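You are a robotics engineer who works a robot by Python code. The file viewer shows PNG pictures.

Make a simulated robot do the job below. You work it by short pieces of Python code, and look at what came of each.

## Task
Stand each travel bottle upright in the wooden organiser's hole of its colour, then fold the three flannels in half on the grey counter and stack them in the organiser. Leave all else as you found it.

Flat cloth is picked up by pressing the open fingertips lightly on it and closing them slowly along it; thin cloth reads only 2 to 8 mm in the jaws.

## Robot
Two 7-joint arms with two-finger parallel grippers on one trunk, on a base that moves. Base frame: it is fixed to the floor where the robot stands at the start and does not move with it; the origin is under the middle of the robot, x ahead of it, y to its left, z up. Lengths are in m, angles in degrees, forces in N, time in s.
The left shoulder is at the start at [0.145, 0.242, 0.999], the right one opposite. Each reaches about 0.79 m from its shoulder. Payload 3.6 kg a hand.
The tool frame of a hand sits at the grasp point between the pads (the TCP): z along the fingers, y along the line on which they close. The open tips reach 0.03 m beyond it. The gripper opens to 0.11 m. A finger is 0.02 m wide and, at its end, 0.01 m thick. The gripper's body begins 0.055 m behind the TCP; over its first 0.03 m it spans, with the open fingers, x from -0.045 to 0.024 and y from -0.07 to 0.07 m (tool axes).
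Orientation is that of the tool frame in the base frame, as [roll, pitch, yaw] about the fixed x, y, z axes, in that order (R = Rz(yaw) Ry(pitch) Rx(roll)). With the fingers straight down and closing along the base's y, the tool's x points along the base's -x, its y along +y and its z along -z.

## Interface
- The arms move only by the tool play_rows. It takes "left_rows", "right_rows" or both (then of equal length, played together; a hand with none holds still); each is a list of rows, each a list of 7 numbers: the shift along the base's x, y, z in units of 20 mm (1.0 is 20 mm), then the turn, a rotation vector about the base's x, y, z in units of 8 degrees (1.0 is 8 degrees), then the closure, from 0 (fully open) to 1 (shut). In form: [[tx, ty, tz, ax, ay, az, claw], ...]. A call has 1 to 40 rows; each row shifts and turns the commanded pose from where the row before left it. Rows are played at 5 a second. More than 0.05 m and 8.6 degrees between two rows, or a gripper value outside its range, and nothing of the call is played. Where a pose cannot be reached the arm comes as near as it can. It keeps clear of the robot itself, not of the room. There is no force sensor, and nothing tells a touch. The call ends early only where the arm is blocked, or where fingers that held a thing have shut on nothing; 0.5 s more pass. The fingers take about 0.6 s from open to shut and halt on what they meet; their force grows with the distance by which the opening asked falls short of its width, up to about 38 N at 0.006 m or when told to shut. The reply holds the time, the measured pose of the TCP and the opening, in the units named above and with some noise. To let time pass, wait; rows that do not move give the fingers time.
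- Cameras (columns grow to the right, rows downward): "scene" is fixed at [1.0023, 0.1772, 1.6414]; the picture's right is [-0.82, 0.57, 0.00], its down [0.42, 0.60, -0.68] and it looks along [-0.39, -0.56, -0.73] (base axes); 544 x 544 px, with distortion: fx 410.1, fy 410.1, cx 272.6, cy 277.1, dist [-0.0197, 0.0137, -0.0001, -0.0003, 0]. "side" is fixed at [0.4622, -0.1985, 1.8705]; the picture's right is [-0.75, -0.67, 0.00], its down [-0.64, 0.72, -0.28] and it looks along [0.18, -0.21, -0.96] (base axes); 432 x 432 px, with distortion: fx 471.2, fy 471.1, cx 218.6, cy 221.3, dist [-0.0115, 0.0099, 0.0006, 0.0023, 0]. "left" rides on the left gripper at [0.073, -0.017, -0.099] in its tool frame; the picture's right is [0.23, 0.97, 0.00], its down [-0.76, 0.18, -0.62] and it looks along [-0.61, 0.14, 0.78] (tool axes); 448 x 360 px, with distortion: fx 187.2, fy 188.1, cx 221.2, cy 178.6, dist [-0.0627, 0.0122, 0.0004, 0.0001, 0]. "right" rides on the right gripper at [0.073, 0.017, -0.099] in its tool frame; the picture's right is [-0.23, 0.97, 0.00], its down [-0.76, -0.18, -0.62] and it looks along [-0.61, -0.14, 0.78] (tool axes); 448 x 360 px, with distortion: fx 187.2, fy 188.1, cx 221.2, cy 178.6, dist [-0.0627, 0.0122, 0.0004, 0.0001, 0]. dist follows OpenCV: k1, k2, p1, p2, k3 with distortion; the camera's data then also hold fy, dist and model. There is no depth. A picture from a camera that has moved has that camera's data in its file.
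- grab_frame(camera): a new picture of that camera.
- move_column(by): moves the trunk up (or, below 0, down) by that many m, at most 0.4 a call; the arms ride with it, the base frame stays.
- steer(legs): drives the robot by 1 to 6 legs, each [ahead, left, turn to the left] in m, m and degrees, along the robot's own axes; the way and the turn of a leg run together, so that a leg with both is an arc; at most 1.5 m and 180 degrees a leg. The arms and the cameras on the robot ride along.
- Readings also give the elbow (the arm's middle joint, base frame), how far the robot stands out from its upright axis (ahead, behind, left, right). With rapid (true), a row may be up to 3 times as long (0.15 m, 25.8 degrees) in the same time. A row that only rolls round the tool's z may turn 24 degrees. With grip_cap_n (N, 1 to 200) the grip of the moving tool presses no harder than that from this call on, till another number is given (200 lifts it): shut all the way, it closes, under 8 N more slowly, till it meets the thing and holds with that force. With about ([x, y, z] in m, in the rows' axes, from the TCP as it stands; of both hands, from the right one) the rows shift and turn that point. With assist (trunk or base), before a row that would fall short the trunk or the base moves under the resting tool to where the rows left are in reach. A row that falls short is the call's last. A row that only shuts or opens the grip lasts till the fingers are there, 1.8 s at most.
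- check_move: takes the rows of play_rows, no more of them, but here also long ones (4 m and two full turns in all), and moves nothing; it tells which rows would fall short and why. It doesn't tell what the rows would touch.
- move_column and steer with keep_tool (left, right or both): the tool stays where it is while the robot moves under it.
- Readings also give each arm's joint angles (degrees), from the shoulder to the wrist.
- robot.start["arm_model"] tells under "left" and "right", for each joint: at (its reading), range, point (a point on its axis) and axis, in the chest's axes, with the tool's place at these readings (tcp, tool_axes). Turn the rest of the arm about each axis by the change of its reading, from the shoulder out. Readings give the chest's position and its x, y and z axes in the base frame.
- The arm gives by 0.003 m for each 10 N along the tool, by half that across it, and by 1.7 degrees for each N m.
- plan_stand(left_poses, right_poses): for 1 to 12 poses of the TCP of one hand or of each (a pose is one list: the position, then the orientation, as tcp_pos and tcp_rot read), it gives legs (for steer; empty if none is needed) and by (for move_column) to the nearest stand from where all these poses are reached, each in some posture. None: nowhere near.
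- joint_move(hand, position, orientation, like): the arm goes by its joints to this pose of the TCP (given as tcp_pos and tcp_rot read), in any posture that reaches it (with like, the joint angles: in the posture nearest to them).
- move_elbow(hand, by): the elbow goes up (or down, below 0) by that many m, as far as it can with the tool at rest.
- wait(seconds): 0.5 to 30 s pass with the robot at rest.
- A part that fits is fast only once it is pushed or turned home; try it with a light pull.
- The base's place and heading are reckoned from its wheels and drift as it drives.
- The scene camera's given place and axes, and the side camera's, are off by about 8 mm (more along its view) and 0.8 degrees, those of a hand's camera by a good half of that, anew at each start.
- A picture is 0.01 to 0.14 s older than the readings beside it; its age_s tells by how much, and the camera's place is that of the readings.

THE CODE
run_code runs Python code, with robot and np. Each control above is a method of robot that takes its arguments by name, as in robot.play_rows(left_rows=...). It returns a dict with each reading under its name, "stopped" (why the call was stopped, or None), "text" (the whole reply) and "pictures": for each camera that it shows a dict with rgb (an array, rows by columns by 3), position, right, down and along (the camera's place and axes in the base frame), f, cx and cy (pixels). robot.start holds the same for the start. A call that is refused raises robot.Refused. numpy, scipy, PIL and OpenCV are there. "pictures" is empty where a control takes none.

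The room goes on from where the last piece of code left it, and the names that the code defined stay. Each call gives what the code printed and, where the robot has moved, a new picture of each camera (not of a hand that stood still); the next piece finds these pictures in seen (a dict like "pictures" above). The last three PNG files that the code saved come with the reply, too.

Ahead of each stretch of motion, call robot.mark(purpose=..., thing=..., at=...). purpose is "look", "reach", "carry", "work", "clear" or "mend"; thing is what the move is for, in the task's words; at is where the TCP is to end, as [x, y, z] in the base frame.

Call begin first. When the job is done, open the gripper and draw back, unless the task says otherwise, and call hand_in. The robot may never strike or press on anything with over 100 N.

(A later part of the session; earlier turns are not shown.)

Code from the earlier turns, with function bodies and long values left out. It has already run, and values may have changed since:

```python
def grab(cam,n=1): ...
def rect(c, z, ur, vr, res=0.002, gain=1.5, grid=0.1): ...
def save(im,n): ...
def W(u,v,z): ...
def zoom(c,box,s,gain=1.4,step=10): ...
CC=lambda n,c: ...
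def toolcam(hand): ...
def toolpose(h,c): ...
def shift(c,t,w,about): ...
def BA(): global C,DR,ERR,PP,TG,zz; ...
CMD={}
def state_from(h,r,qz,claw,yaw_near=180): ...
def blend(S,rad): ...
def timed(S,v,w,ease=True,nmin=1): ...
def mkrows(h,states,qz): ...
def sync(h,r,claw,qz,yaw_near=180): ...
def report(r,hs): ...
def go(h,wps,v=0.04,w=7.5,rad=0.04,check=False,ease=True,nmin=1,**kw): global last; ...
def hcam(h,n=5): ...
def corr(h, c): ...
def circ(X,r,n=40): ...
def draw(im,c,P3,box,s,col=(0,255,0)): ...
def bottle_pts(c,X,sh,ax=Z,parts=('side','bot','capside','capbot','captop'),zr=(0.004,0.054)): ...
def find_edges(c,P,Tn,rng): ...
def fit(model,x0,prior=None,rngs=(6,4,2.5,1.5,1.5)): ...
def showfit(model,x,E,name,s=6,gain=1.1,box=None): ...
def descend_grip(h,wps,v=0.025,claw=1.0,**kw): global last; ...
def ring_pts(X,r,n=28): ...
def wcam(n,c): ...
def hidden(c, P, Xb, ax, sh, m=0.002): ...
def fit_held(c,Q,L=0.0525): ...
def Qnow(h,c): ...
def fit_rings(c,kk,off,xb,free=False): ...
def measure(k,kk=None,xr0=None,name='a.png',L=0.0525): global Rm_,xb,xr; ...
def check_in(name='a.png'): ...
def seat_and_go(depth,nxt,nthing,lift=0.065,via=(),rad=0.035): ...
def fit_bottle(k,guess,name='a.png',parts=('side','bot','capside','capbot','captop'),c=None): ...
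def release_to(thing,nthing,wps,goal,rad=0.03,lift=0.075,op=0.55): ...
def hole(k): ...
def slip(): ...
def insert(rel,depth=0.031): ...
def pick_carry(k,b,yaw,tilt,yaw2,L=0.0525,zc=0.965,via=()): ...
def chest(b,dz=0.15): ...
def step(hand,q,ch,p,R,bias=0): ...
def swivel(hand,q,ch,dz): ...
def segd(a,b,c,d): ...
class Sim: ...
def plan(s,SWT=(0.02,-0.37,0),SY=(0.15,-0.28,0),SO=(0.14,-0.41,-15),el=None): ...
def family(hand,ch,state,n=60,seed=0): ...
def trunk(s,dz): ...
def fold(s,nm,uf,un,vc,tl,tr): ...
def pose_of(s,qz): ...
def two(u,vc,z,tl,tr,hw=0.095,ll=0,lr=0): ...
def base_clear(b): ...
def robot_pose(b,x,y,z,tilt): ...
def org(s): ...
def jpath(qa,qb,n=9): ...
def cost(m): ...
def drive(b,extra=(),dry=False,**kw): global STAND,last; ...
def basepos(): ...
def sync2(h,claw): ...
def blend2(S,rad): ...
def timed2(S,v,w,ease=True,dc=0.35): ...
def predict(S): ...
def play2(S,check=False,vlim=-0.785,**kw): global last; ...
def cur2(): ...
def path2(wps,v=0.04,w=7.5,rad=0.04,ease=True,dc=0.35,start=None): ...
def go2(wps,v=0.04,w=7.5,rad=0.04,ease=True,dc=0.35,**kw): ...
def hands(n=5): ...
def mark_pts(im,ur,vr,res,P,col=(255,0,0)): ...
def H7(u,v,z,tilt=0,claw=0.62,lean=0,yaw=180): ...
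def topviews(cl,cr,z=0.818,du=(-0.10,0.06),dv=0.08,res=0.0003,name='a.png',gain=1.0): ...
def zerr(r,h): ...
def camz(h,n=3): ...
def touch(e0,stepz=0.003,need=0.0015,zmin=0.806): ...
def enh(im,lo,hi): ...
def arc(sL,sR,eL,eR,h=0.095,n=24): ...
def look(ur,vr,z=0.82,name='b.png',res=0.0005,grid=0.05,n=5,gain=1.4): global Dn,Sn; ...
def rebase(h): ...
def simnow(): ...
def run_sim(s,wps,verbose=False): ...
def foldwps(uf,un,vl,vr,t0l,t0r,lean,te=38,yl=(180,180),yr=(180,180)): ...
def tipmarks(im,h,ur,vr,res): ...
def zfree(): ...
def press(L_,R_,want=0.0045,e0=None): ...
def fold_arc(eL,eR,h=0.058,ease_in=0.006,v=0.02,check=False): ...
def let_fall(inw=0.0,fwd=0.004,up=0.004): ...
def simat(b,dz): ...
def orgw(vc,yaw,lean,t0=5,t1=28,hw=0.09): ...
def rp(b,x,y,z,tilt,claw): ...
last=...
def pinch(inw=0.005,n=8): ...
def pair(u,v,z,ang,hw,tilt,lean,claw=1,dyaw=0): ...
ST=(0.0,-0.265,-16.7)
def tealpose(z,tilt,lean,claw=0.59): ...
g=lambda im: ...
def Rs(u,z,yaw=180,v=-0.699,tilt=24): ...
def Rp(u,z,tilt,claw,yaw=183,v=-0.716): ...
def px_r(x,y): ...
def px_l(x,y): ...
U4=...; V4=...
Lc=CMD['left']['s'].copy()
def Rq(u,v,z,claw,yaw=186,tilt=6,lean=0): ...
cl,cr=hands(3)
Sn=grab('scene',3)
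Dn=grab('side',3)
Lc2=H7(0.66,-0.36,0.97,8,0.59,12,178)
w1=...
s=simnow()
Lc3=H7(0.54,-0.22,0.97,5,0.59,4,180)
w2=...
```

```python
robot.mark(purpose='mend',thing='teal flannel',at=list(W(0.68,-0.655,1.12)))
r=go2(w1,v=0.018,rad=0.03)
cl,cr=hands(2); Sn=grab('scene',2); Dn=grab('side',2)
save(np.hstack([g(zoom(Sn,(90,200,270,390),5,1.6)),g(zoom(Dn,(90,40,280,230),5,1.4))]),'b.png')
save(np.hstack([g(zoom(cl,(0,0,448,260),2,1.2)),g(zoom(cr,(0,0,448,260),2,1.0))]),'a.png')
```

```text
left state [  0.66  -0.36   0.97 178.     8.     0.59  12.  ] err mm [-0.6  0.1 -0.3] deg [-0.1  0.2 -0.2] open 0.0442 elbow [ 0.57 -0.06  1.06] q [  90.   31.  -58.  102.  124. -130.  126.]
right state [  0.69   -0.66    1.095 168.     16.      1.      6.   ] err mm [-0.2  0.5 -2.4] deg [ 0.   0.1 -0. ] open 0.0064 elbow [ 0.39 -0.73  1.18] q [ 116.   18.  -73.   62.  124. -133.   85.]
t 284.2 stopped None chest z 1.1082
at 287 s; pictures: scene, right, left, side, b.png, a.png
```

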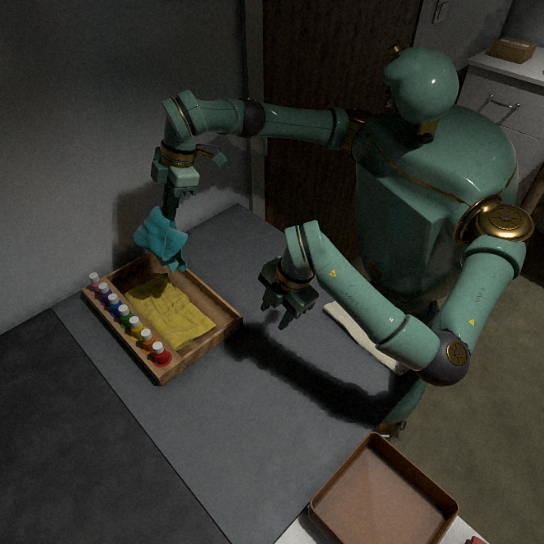

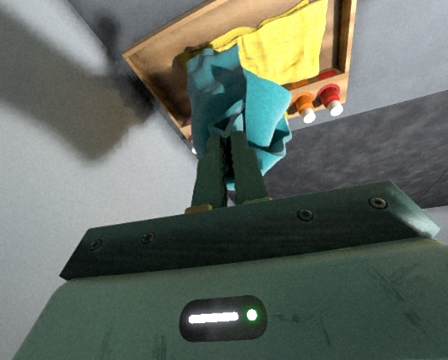

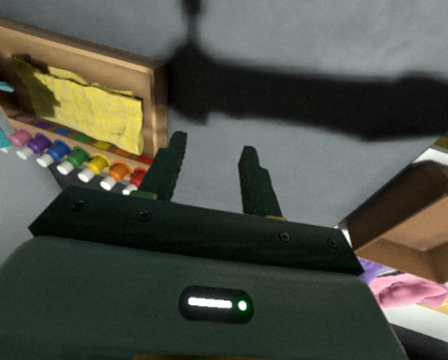

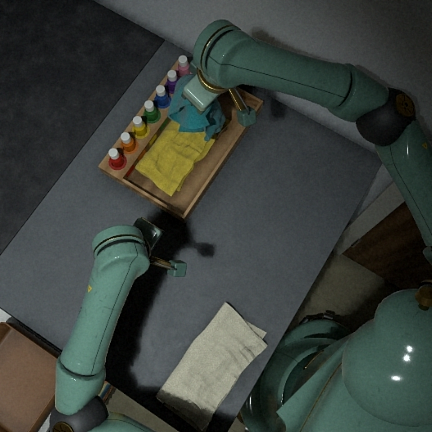

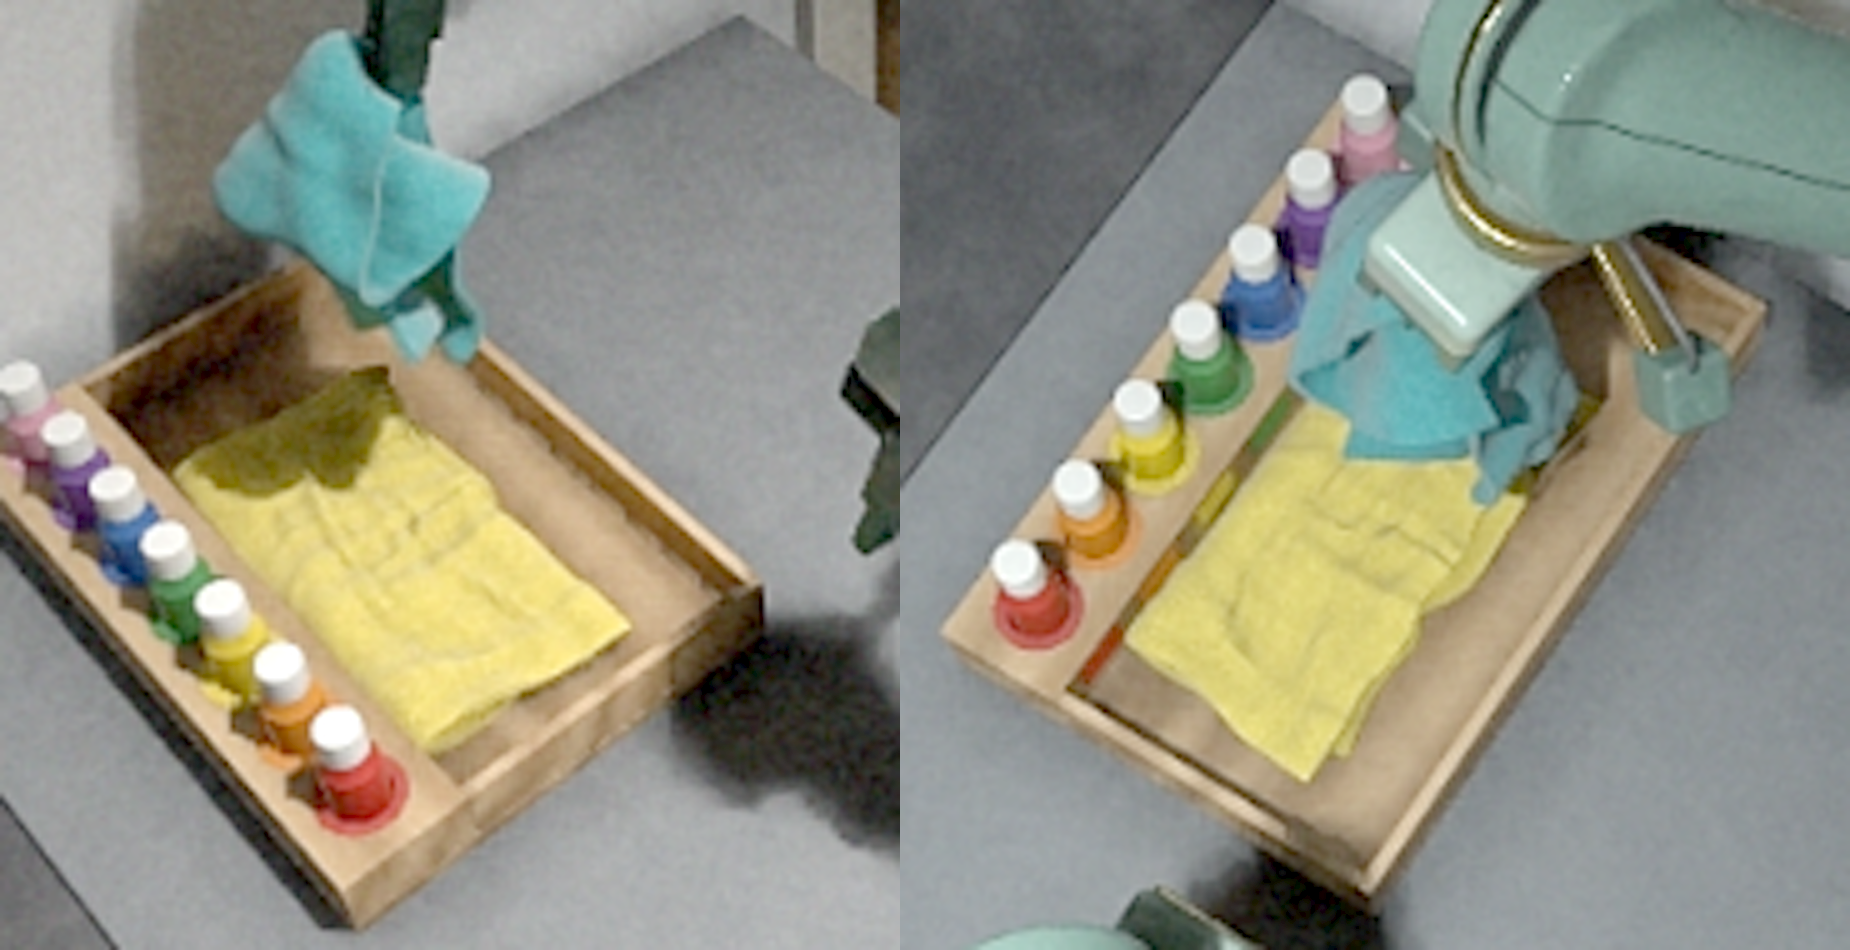

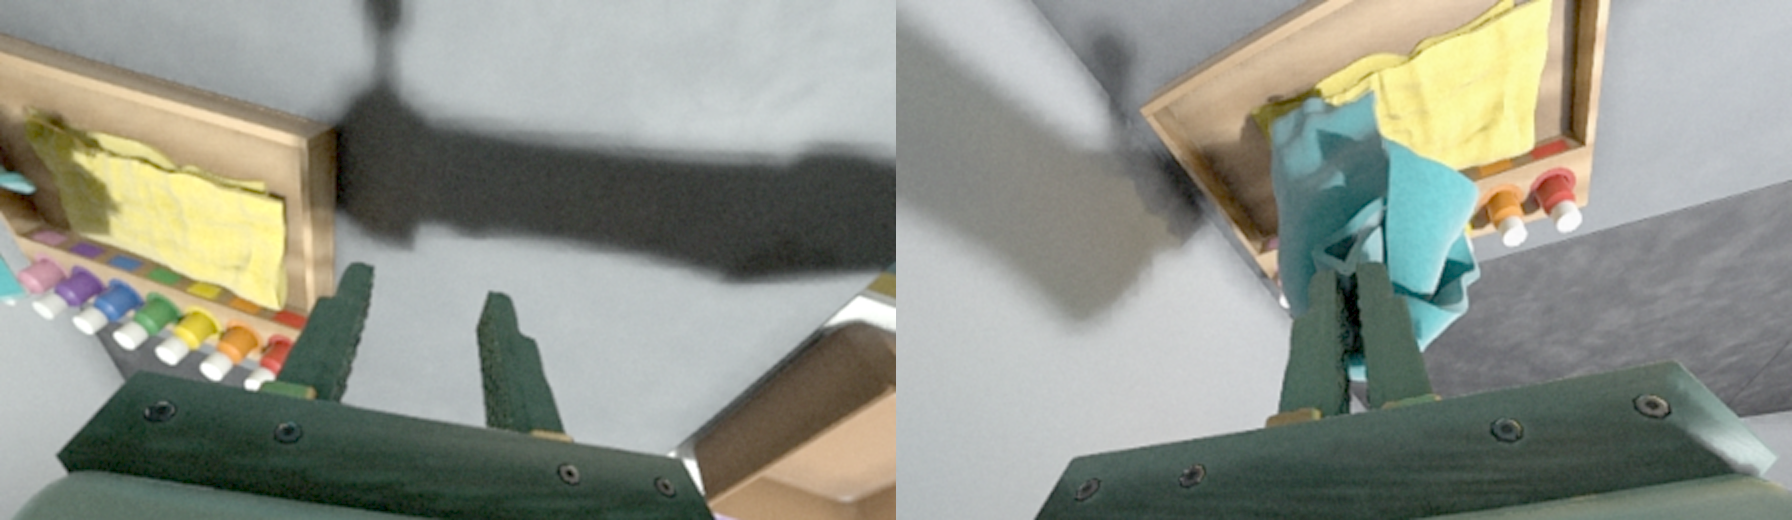

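```python
robot.mark(purpose='mend',thing='teal flannel',at=list(W(0.39,-0.46,0.868)))
r=drive(ST)
sync2('left',0.59); sync2('right',1.0); print(cur2().round(3))
w2=[(H7(0.55,-0.27,0.97,6,0.59,8,179),H7(0.56,-0.66,1.02,8,1,10,162)),(Lc3,H7(0.515,-0.605,0.95,4,1,8,155)),(Lc3,H7(0.45,-0.525,0.875,2,1,2,152)),(Lc3,H7(0.395,-0.465,0.843,0,1,0,152))]
r=go2(w2,v=0.018,rad=0.03)
cl,cr=hands(2)
look((0.30,0.66),(-0.74,-0.34),z=0.82,n=2,gain=1.8)
save(g(zoom(cr,(0,0,448,260),3,1.0)),'a.png')
```

```text
leg [-0.105  0.028 -0.5  ]
{'bin': 0.122, 'pedal': 0.123, 'leg': 0.05, 'wall': 0.221} min v of extras [np.float64(-0.731)] end [ 0.042 -0.262]
base [  0.004  -0.269 -16.9  ] stopped None t 288.6
left [ 0.563 -0.304  0.998] [-168.0, 8.2, -171.9] 0.0442 elbow [ 0.48 -0.01  1.06]
right [ 0.587 -0.605  1.12 ] [-173.9, 17.0, 178.4] 0.0063 elbow [ 0.29 -0.68  1.18]
[  0.567  -0.31    0.969 177.224   7.796   0.59   11.89    0.595  -0.61    1.092 167.477  15.791   1.      5.975]
left state [  0.54  -0.22   0.97 180.     5.     0.59   4.  ] err mm [-0.4  0.3 -0.1] deg [-0.2 -0.   0.1] open 0.0442 elbow [0.46 0.06 1.09] q [  96.   45.  -65.  112.  138. -134.  132.]
right state [  0.395  -0.465   0.843 152.      0.      1.      0.   ] err mm [-1.4  0.6  0.6] deg [0.  0.1 0. ] open 0.0062 elbow [ 0.27 -0.73  1.06] q [  95.   28.  -89.  115.  118. -110.  134.]
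t 294.5 stopped None chest z 1.1084
at 295 s; pictures: scene, right, left, side, b.png, a.png
```

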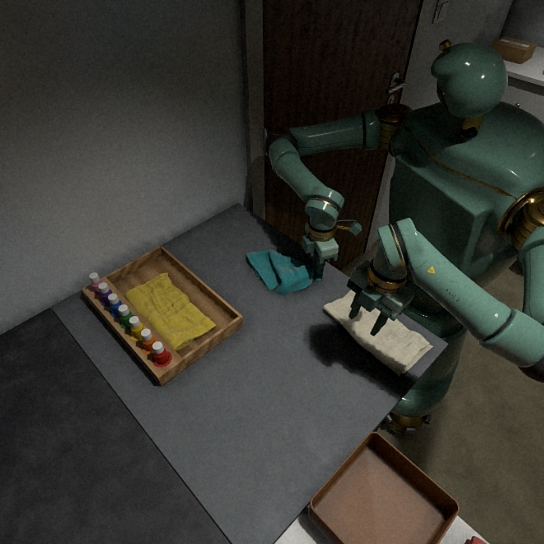

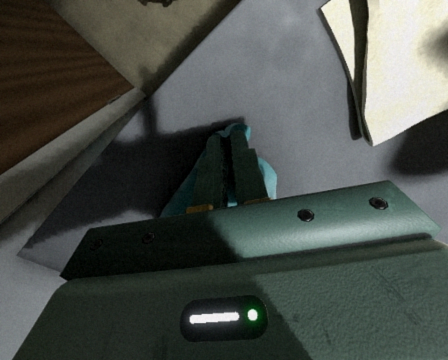

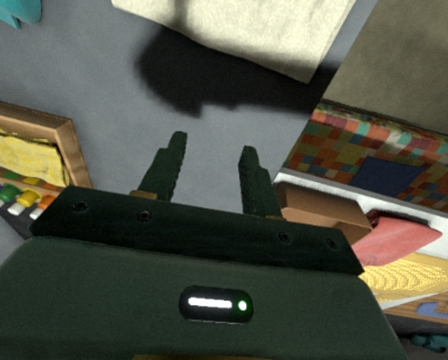

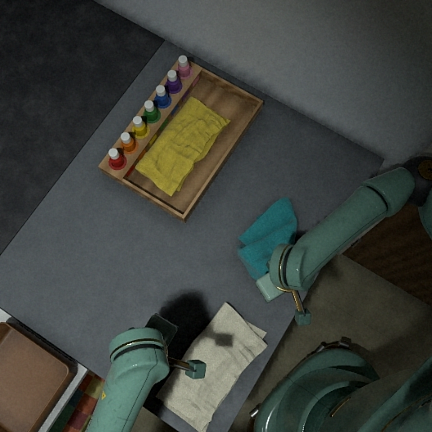

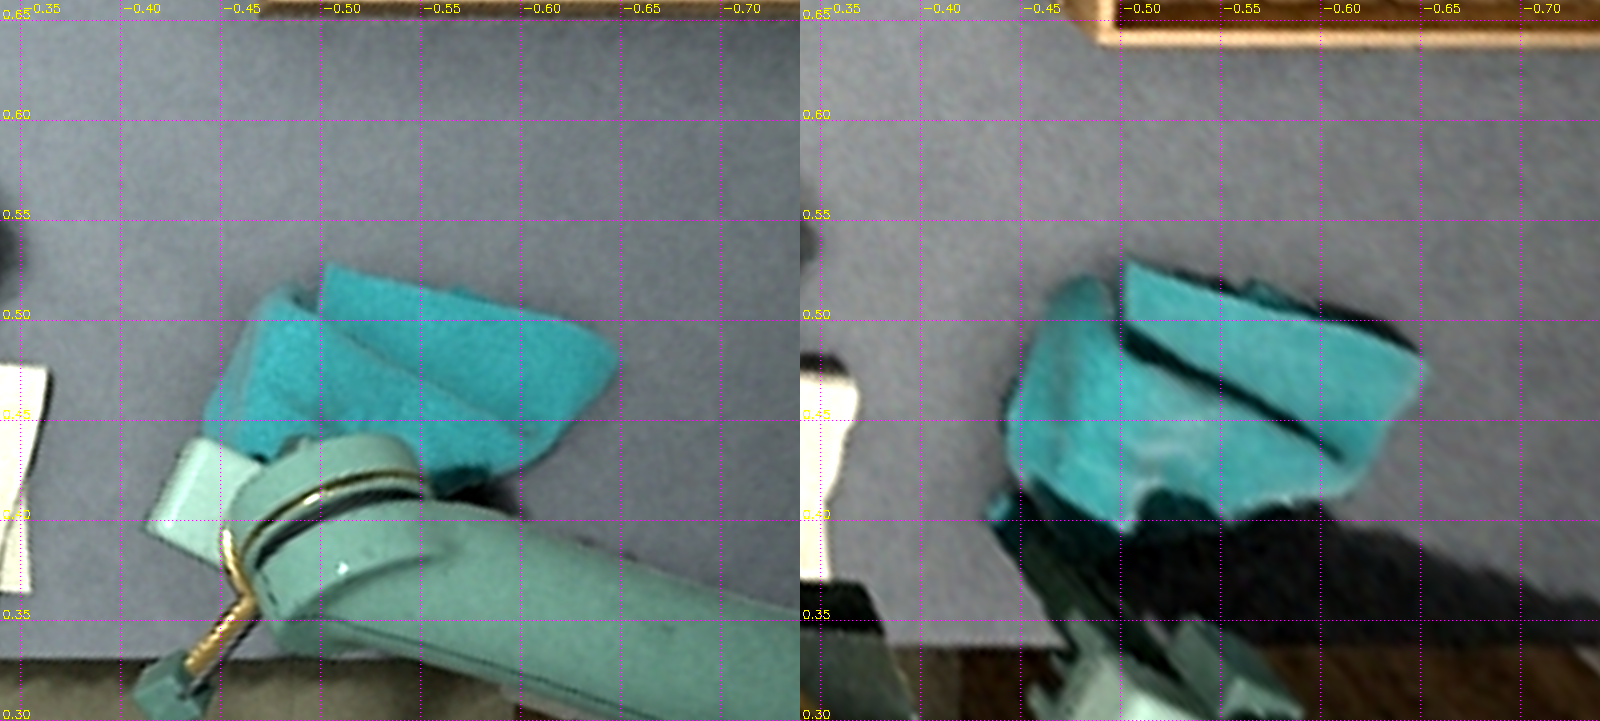

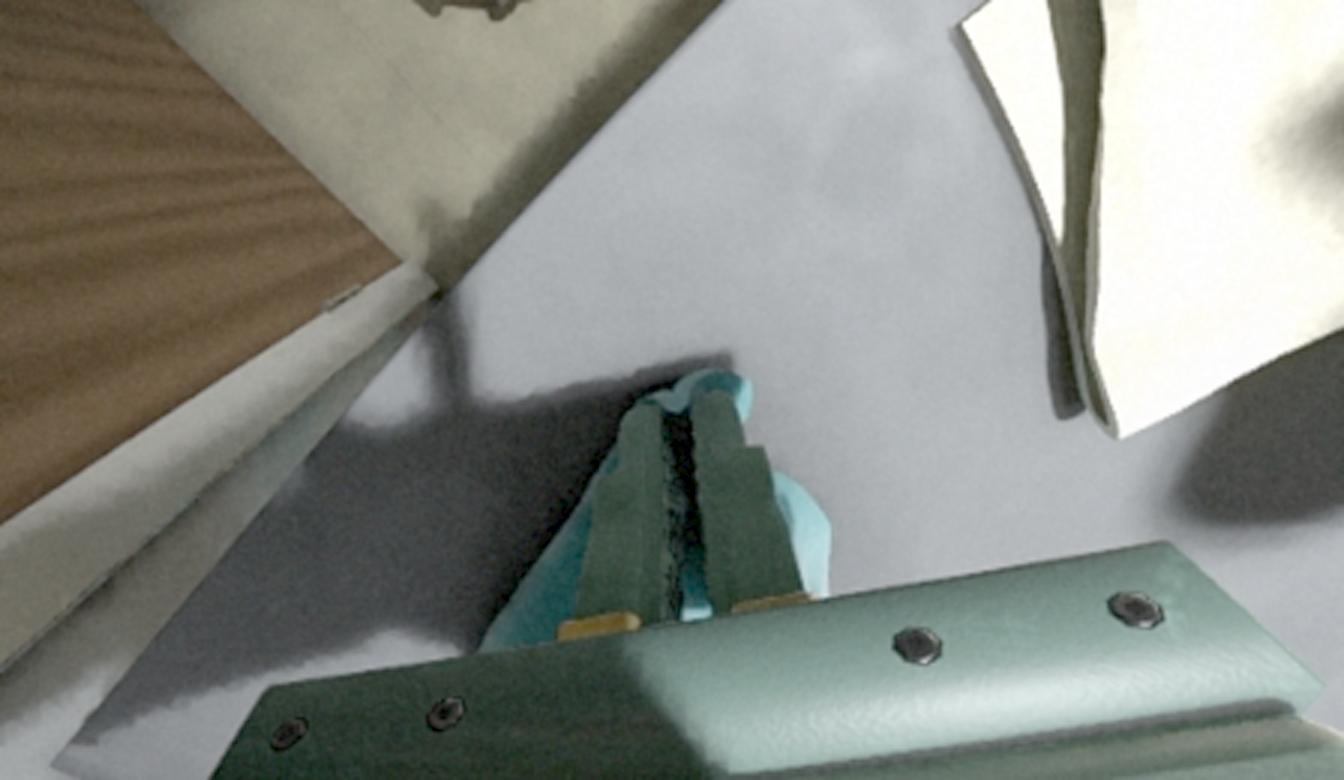

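```python
Lc=CMD['left']['s'].copy()
def Rr_(u,v,z,claw,yaw=152,tilt=0,lean=0): return H7(u,v,z,tilt,claw,lean,yaw)
r=go2([(Lc,Rr_(0.394,-0.4645,0.833,1))],v=0.008,ease=False)
a=cur2(); b=np.r_[Lc,Rr_(0.394,-0.4645,0.833,0.79)]; c=np.r_[Lc,Rr_(0.385,-0.4597,0.833,0.79)]
r=play2(np.array([(a+b)/2,b,b,b,(b+c)/2,c]))
cr=corr('right',hcam('right',2)); A=g(zoom(cr,(150,90,300,220),5,1.2))
e0=camz('right',3)
r=go2([(Lc,Rr_(0.385,-0.4597,0.8225,0.79))],v=0.005,ease=False)
print('give',(camz('right',3)-e0)*1000)
cr=corr('right',hcam('right',2)); save(np.hstack([A,g(zoom(cr,(150,90,300,220),5,1.2))]),'a.png')
```

```text
left state [  0.54  -0.22   0.97 180.     5.     0.59   4.  ] err mm [-0.4  0.3 -0.2] deg [-0.2 -0.   0.1] open 0.0442 elbow [0.46 0.06 1.09] q [  96.   45.  -65.  112.  138. -134.  132.]
right state [  0.394   -0.4645   0.833  152.       0.       1.       0.    ] err mm [-1.3  0.3  0.2] deg [0.1 0.2 0. ] open 0.0062 elbow [ 0.27 -0.73  1.06] q [  94.   28.  -89.  115.  116. -110.  134.]
t 295.5 stopped None chest z 1.1084
left state [  0.54  -0.22   0.97 180.     5.     0.59   4.  ] err mm [-0.4  0.3 -0.1] deg [-0.2 -0.   0.1] open 0.0442 elbow [0.46 0.06 1.09] q [  96.   45.  -65.  112.  138. -134.  132.]
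right state [  0.385   -0.4597   0.833  152.       0.       0.79     0.    ] err mm [-0.9  0.6  1.1] deg [-0.1  0.1  0. ] open 0.0233 elbow [ 0.27 -0.72  1.06] q [  94.   28.  -90.  117.  117. -110.  136.]
t 297.4 stopped None chest z 1.1084
left state [  0.54  -0.22   0.97 180.     5.     0.59   4.  ] err mm [-0.8  0.3  0.2] deg [-0.2 -0.1  0.1] open 0.0442 elbow [0.46 0.06 1.09] q [  96.   45.  -65.  112.  138. -134.  132.]
right state [  0.385   -0.4597   0.8225 152.       0.       0.79     0.    ] err mm [-0.7  0.4  2.7] deg [-0.2  0.1  0. ] open 0.0234 elbow [ 0.27 -0.72  1.05] q [  92.   28.  -89.  117.  115. -110.  136.]
t 298.2 stopped None chest z 1.1084
give 1.6346687317245756
at 298 s; pictures: scene, right, side, a.png
```

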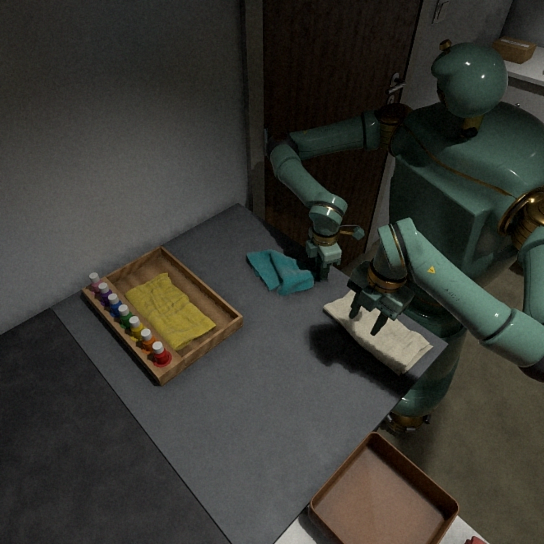

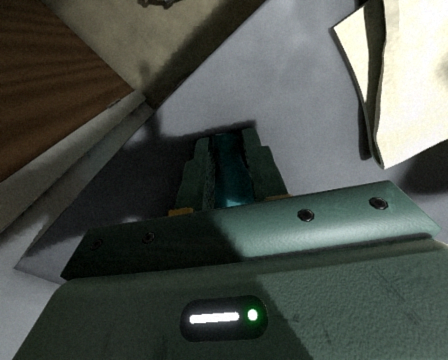

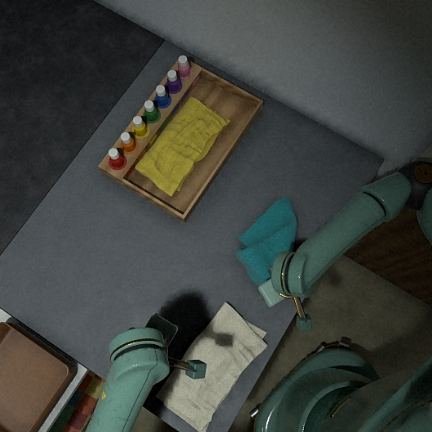

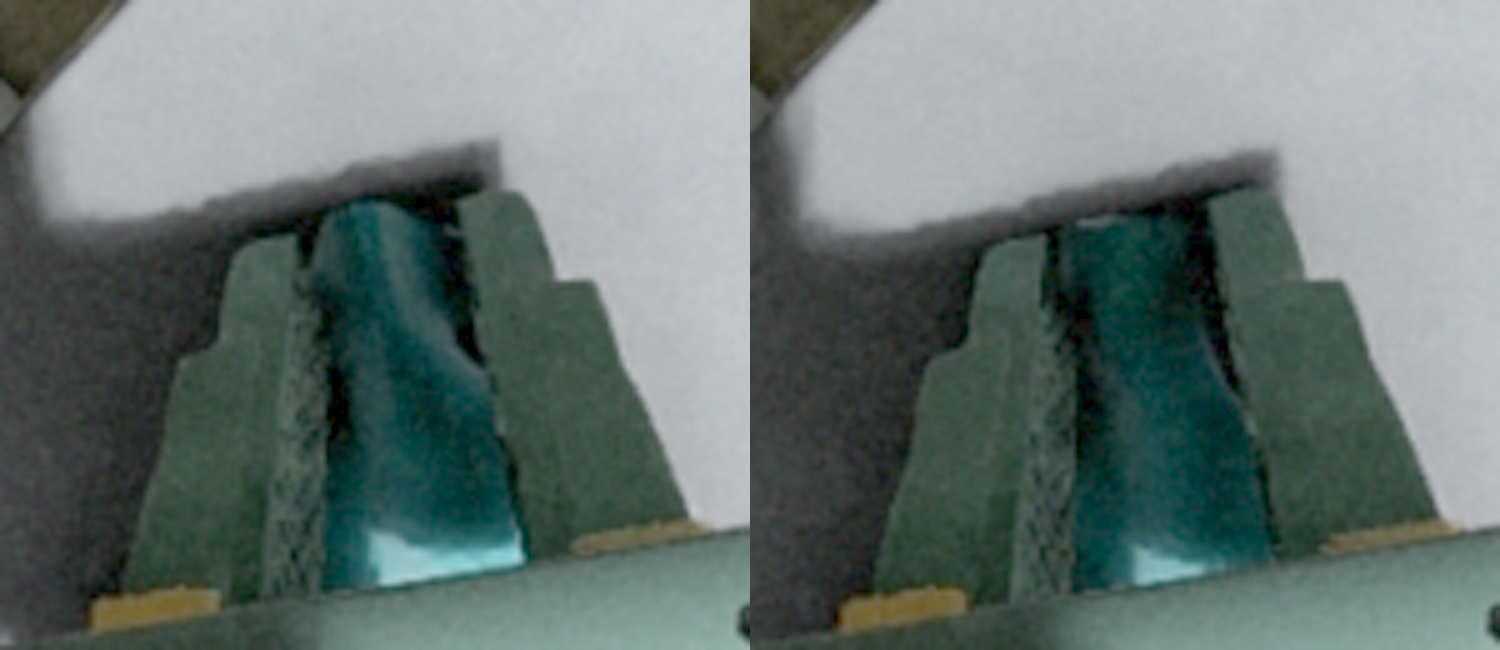

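```python
tgt=np.r_[Lc,Rr_(0.385,-0.4597,0.8222,1.0)]
for it in range(4):
    a=cur2(); a[9]=tgt[9]; m=max(2,int(last['right_opening']/0.005))
    r=play2(np.array([a+(tgt-a)*f for f in np.linspace(0,1,m+1)[1:]]+[tgt]))
    if r is None or not r['stopped']: break
    for h,c in(('left',0.59),('right',1.0 if last['right_opening']<0.012 else 1-last['right_opening']/0.11)): sync2(h,c)
    if last['right_opening']<0.012: break
cr=corr('right',hcam('right',2)); A=g(zoom(cr,(150,90,300,220),5,1.2))
if last['right_opening']>0.0025:
    r=go2([(Lc,Rr_(0.392,-0.465,0.86,1)),(Lc,Rr_(0.43,-0.50,0.935,1,152,-4,2))],v=0.016,rad=0.02)
    cr=corr('right',hcam('right',2)); Sn=grab('scene',2)
    save(np.hstack([A,g(zoom(cr,(150,50,300,180),5,1.2))]),'a.png')
    save(g(zoom(Sn,(230,190,370,310),7,1.8)),'b.png')
```

```text
left state [  0.54  -0.22   0.97 180.     5.     0.59   4.  ] err mm [-0.8  0.2  0.2] deg [-0.2 -0.1  0.1] open 0.0442 elbow [0.46 0.06 1.09] q [  96.   45.  -65.  112.  138. -134.  132.]
right state [  0.385   -0.4597   0.8222 152.       0.       1.       0.    ] err mm [-1.3  0.   2.6] deg [-0.3 -0.2 -0. ] open 0.0074 elbow [ 0.27 -0.72  1.05] q [  92.   28.  -90.  117.  115. -110.  136.]
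t 304.7 stopped None chest z 1.1083
left state [  0.54  -0.22   0.97 180.     5.     0.59   4.  ] err mm [-0.4  0.2 -0. ] deg [-0.2 -0.   0.1] open 0.0442 elbow [0.46 0.06 1.09] q [  96.   45.  -65.  112.  138. -134.  132.]
right state [  0.43   -0.5     0.935 152.     -4.      1.      2.   ] err mm [-0.5  0.6  0.8] deg [-0.1 -0.4  0.1] open 0.0073 elbow [ 0.27 -0.73  1.13] q [ 108.   29.  -86.  104.  138. -119.  128.]
t 307.0 stopped None chest z 1.1084
at 308 s; pictures: scene, right, side, a.png, b.png
```

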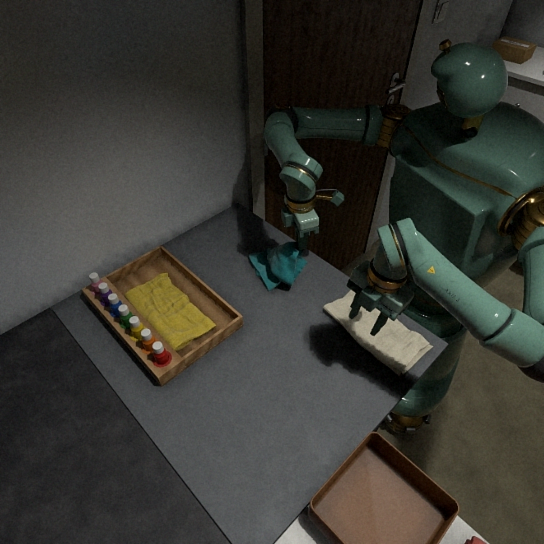

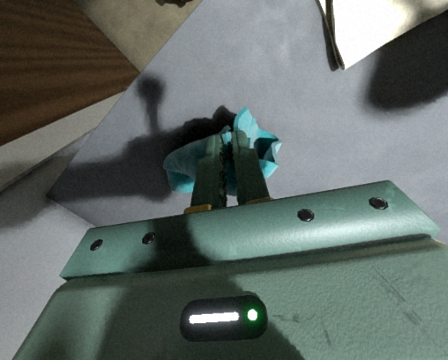

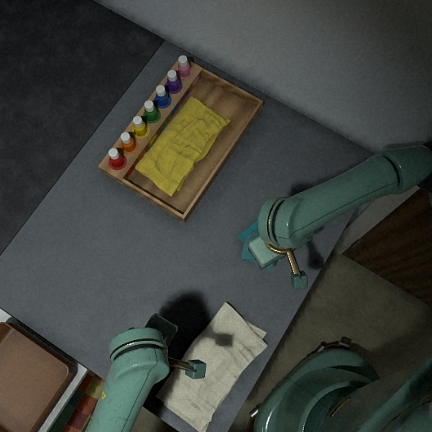

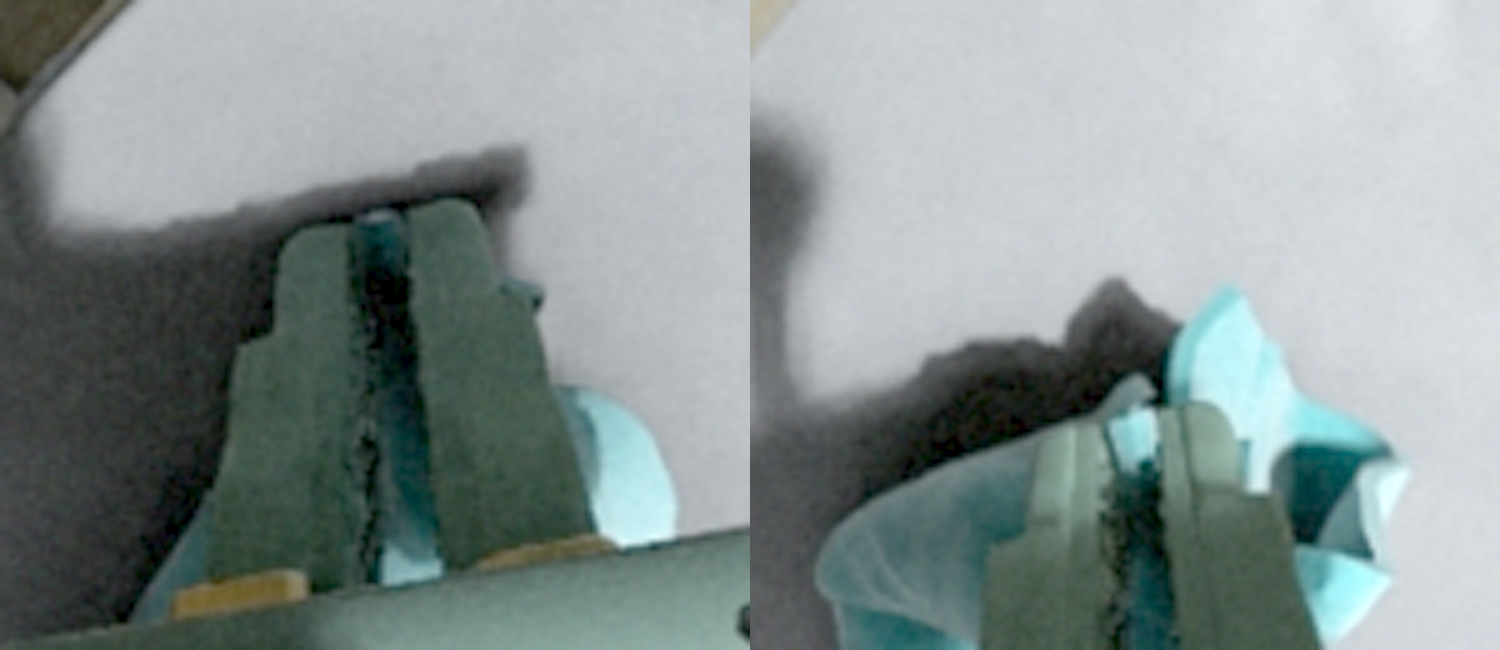

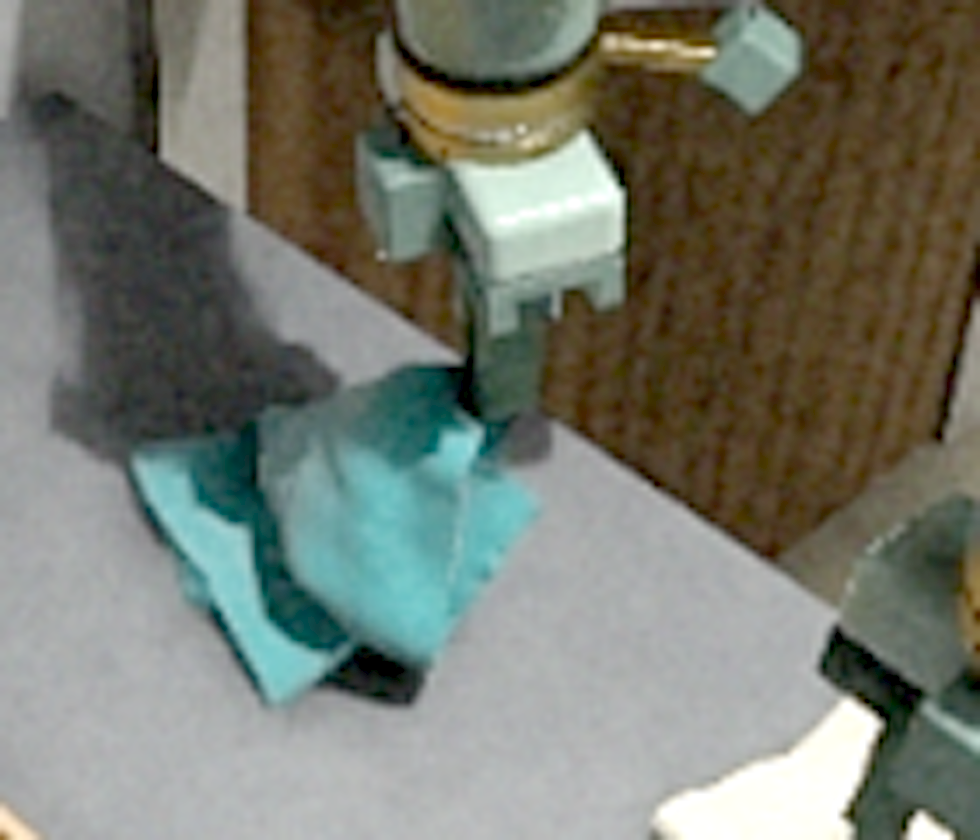

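```python
r=go2([(Lc,Rr_(0.405,-0.48,0.885,1,152,-2,1)),(Lc,Rr_(0.378,-0.462,0.838,1))],v=0.016,rad=0.02)
if r and not r['stopped']:
    a=cur2(); b=np.r_[Lc,Rr_(0.378,-0.462,0.838,0.68)]
    S1=np.array([a+(b-a)*f for f in (0.33,0.66,1,1)])
    S2=path2([(Lc,Rr_(0.376,-0.462,0.885,0.68,154)),(Lc,Rr_(0.46,-0.51,0.905,0.68,160,3)),(Lc,Rr_(0.515,-0.54,0.885,0.68,164,4))],v=0.022,rad=0.02,start=b)
    r=play2(np.vstack([S1,S2]))
    cl,cr=hands(5); Sn=grab('scene',4)
    U5=(0.34,0.58);V5=(-0.70,-0.40)
    save(np.hstack([rect(wcam('scene',Sn),0.819,U5,V5,0.0003,2.0,0.02),tipmarks(rect(cr,0.819,U5,V5,0.0003,1.3,0.02),'right',U5,V5,0.0003)]),'b.png')
    save(g(zoom(cr,(80,0,400,200),4,1.0)),'a.png')
```

```text
left state [  0.54  -0.22   0.97 180.     5.     0.59   4.  ] err mm [-0.4  0.3 -0.1] deg [-0.2 -0.   0.1] open 0.0442 elbow [0.46 0.06 1.09] q [  96.   45.  -65.  112.  138. -134.  132.]
right state [  0.378  -0.462   0.838 152.      0.      1.      0.   ] err mm [-0.5  0.6  1. ] deg [-0.   0.   0.1] open 0.0073 elbow [ 0.27 -0.73  1.06] q [  94.   29.  -89.  119.  117. -111.  137.]
t 310.3 stopped None chest z 1.1076
left state [  0.54  -0.22   0.97 180.     5.     0.59   4.  ] err mm [-0.4  0.2 -0. ] deg [-0.2 -0.1  0.1] open 0.0442 elbow [0.46 0.06 1.09] q [  96.   45.  -65.  112.  138. -134.  132.]
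right state [  0.515  -0.54    0.885 164.      4.      0.68    0.   ] err mm [-0.8  0.3  0.2] deg [ 0.1  0.1 -0.1] open 0.0356 elbow [ 0.28 -0.72  1.07] q [  96.   26.  -79.   89.  119. -117.  100.]
t 319.0 stopped None chest z 1.1077
at 319 s; pictures: scene, right, side, b.png, a.png
```

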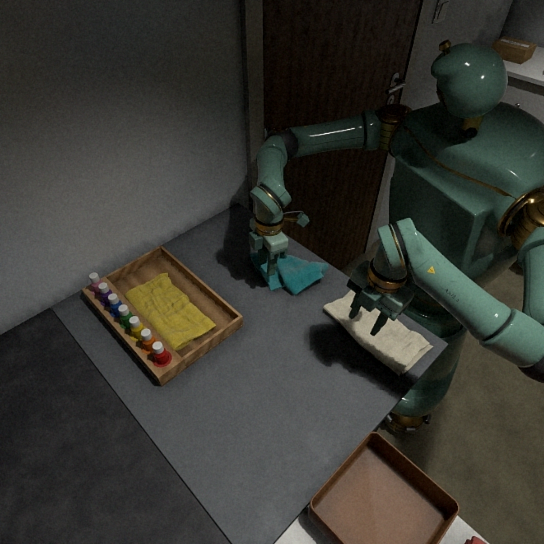

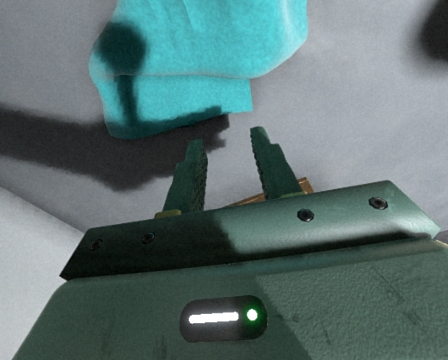

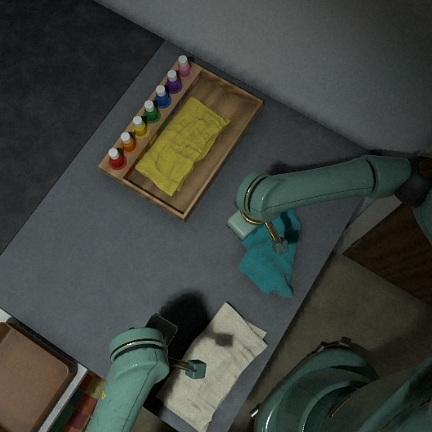

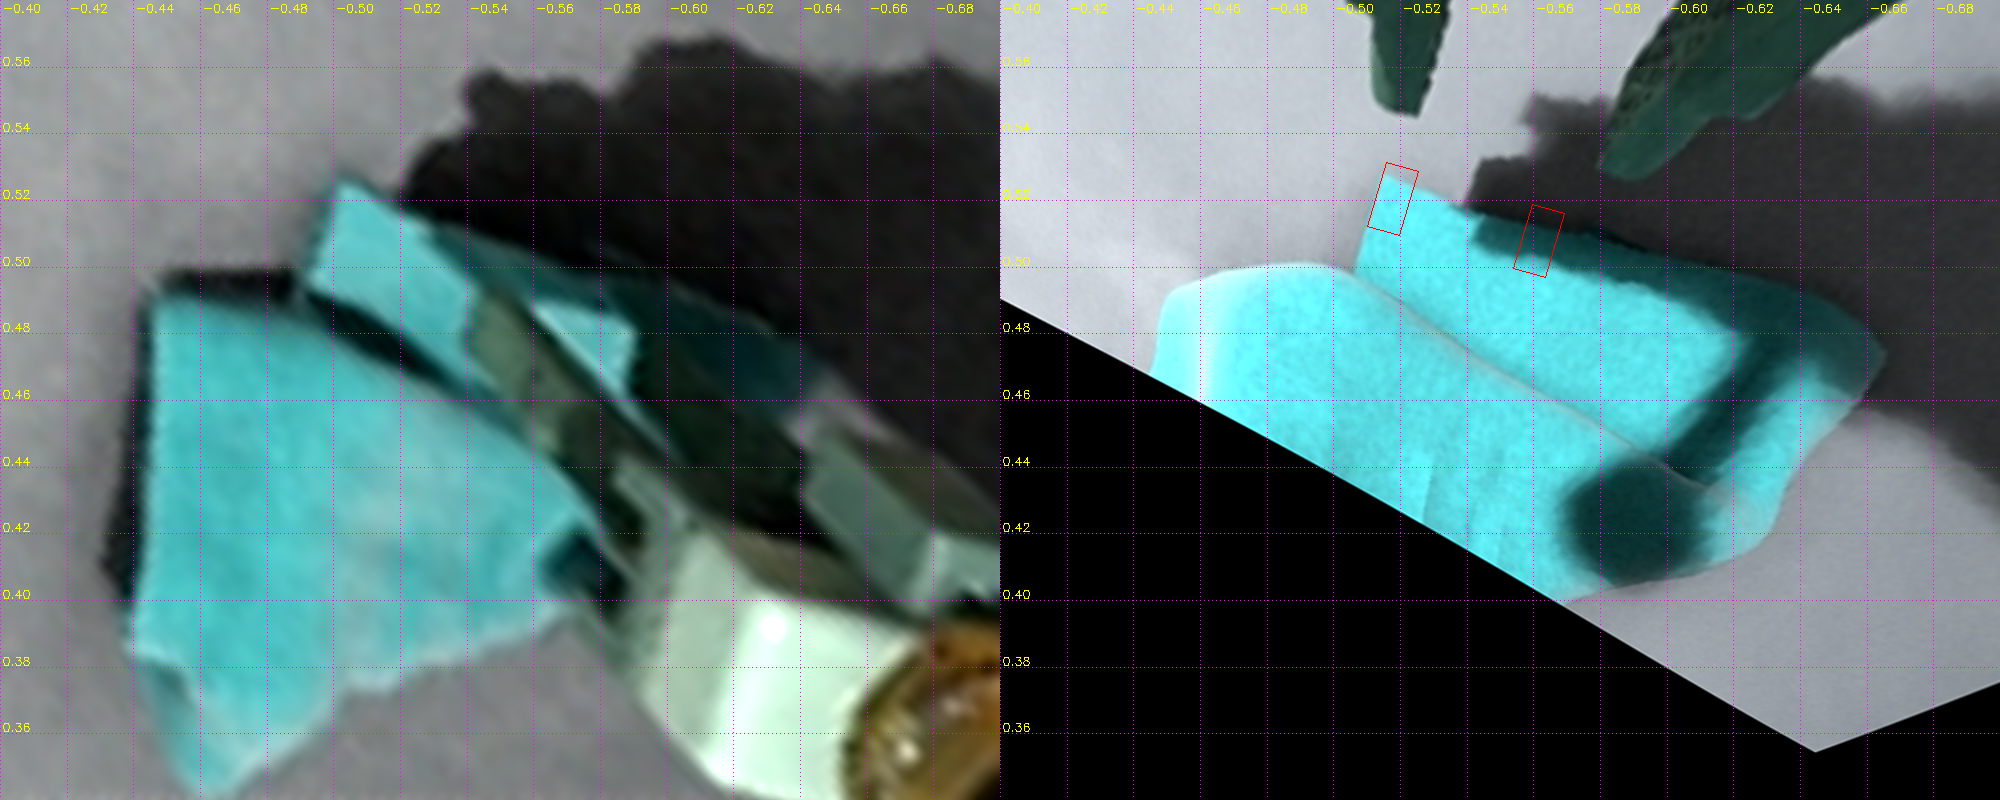

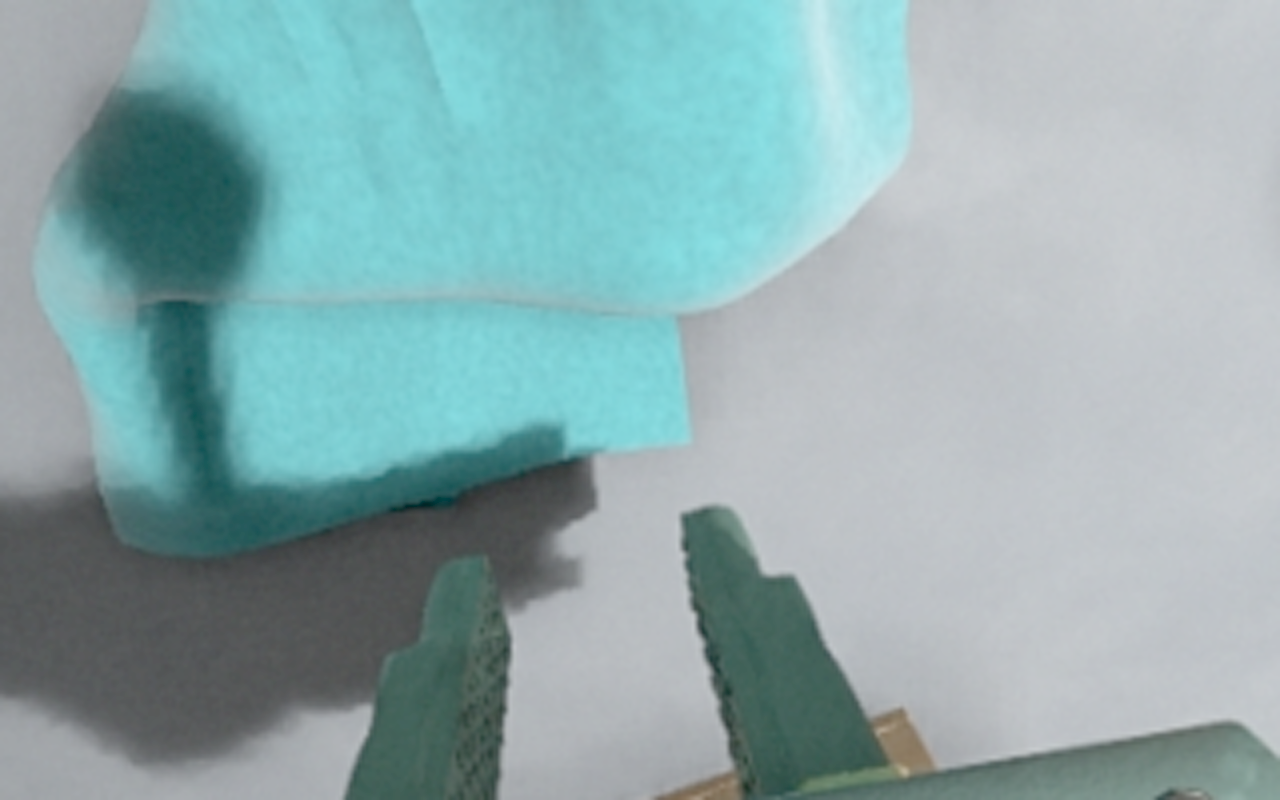

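```python
def pinch1(h,tgt_s,other):
    o='left' if h=='right' else 'right'; i=7 if h=='right' else 0
    tgt=np.r_[other,tgt_s] if h=='right' else np.r_[tgt_s,other]
    for it in range(4):
        a=cur2(); a[i+2]=tgt[i+2]; m=max(2,int(last[h+'_opening']/0.005))
        r=play2(np.array([a+(tgt-a)*f for f in np.linspace(0,1,m+1)[1:]]+[tgt]))
        if r is None or not r['stopped']: break
        sync2(o,other[5]); sync2(h,1.0 if last[h+'_opening']<0.012 else 1-last[h+'_opening']/0.11)
        if last[h+'_opening']<0.012: break
    return r
robot.mark(purpose='mend',thing='teal flannel',at=list(W(0.514,-0.538,0.853)))
e0=camz('right',3)
r=go2([(Lc,Rr_(0.5135,-0.538,0.84,0.72,164,1)),(Lc,Rr_(0.5135,-0.538,0.832,0.72,164,0))],v=0.016,rad=0.004,ease=False)
r=go2([(Lc,Rr_(0.5135,-0.538,0.8213,0.72,164,0))],v=0.006,ease=False)
gv=camz('right',3)-e0; print('give',gv*1000)
cr=corr('right',hcam('right',2)); A=g(zoom(cr,(150,70,300,200),5,1.2))
if 0.003<gv<0.0065:
    r=pinch1('right',Rr_(0.5135,-0.538,0.8213,1,164,0),Lc)
cr=corr('right',hcam('right',2)); save(np.hstack([A,g(zoom(cr,(150,70,300,200),5,1.2))]),'a.png')
```

```text
left state [  0.54  -0.22   0.97 180.     5.     0.59   4.  ] err mm [-0.5  0.2  0.1] deg [-0.2 -0.1  0.1] open 0.0442 elbow [0.46 0.06 1.09] q [  96.   45.  -65.  112.  138. -134.  132.]
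right state [  0.5135  -0.538    0.832  164.       0.       0.72     0.    ] err mm [-1.2  0.5  0.7] deg [-0.  -0.2 -0.1] open 0.0314 elbow [ 0.28 -0.71  1.04] q [  90.   24.  -79.   85.  115. -115.   96.]
t 320.3 stopped None chest z 1.1079
left state [  0.54  -0.22   0.97 180.     5.     0.59   4.  ] err mm [-0.9  0.4 -0. ] deg [-0.2 -0.1  0.1] open 0.0442 elbow [0.46 0.06 1.09] q [  96.   45.  -65.  112.  138. -134.  132.]
right state [  0.5135  -0.538    0.8213 164.       0.       0.72     0.    ] err mm [-0.7  0.4  3.6] deg [-0.1 -0.1 -0.1] open 0.0314 elbow [ 0.28 -0.71  1.04] q [  89.   24.  -79.   84.  114. -114.   95.]
t 321.3 stopped None chest z 1.1081
give 3.552334017863923
left state [  0.54  -0.22   0.97 180.     5.     0.59   4.  ] err mm [-0.7  0.6  0.1] deg [-0.2 -0.1  0.1] open 0.0442 elbow [0.46 0.06 1.09] q [  96.   45.  -65.  112.  138. -134.  132.]
right state [  0.5135  -0.538    0.8213 164.       0.       1.       0.    ] err mm [-0.5  0.6  2.8] deg [-0.2 -0.2  0.2] open 0.0 elbow [ 0.28 -0.71  1.04] q [  89.   24.  -79.   84.  114. -114.   95.]
t 323.2 stopped None chest z 1.108
at 323 s; pictures: scene, right, side, a.png
```

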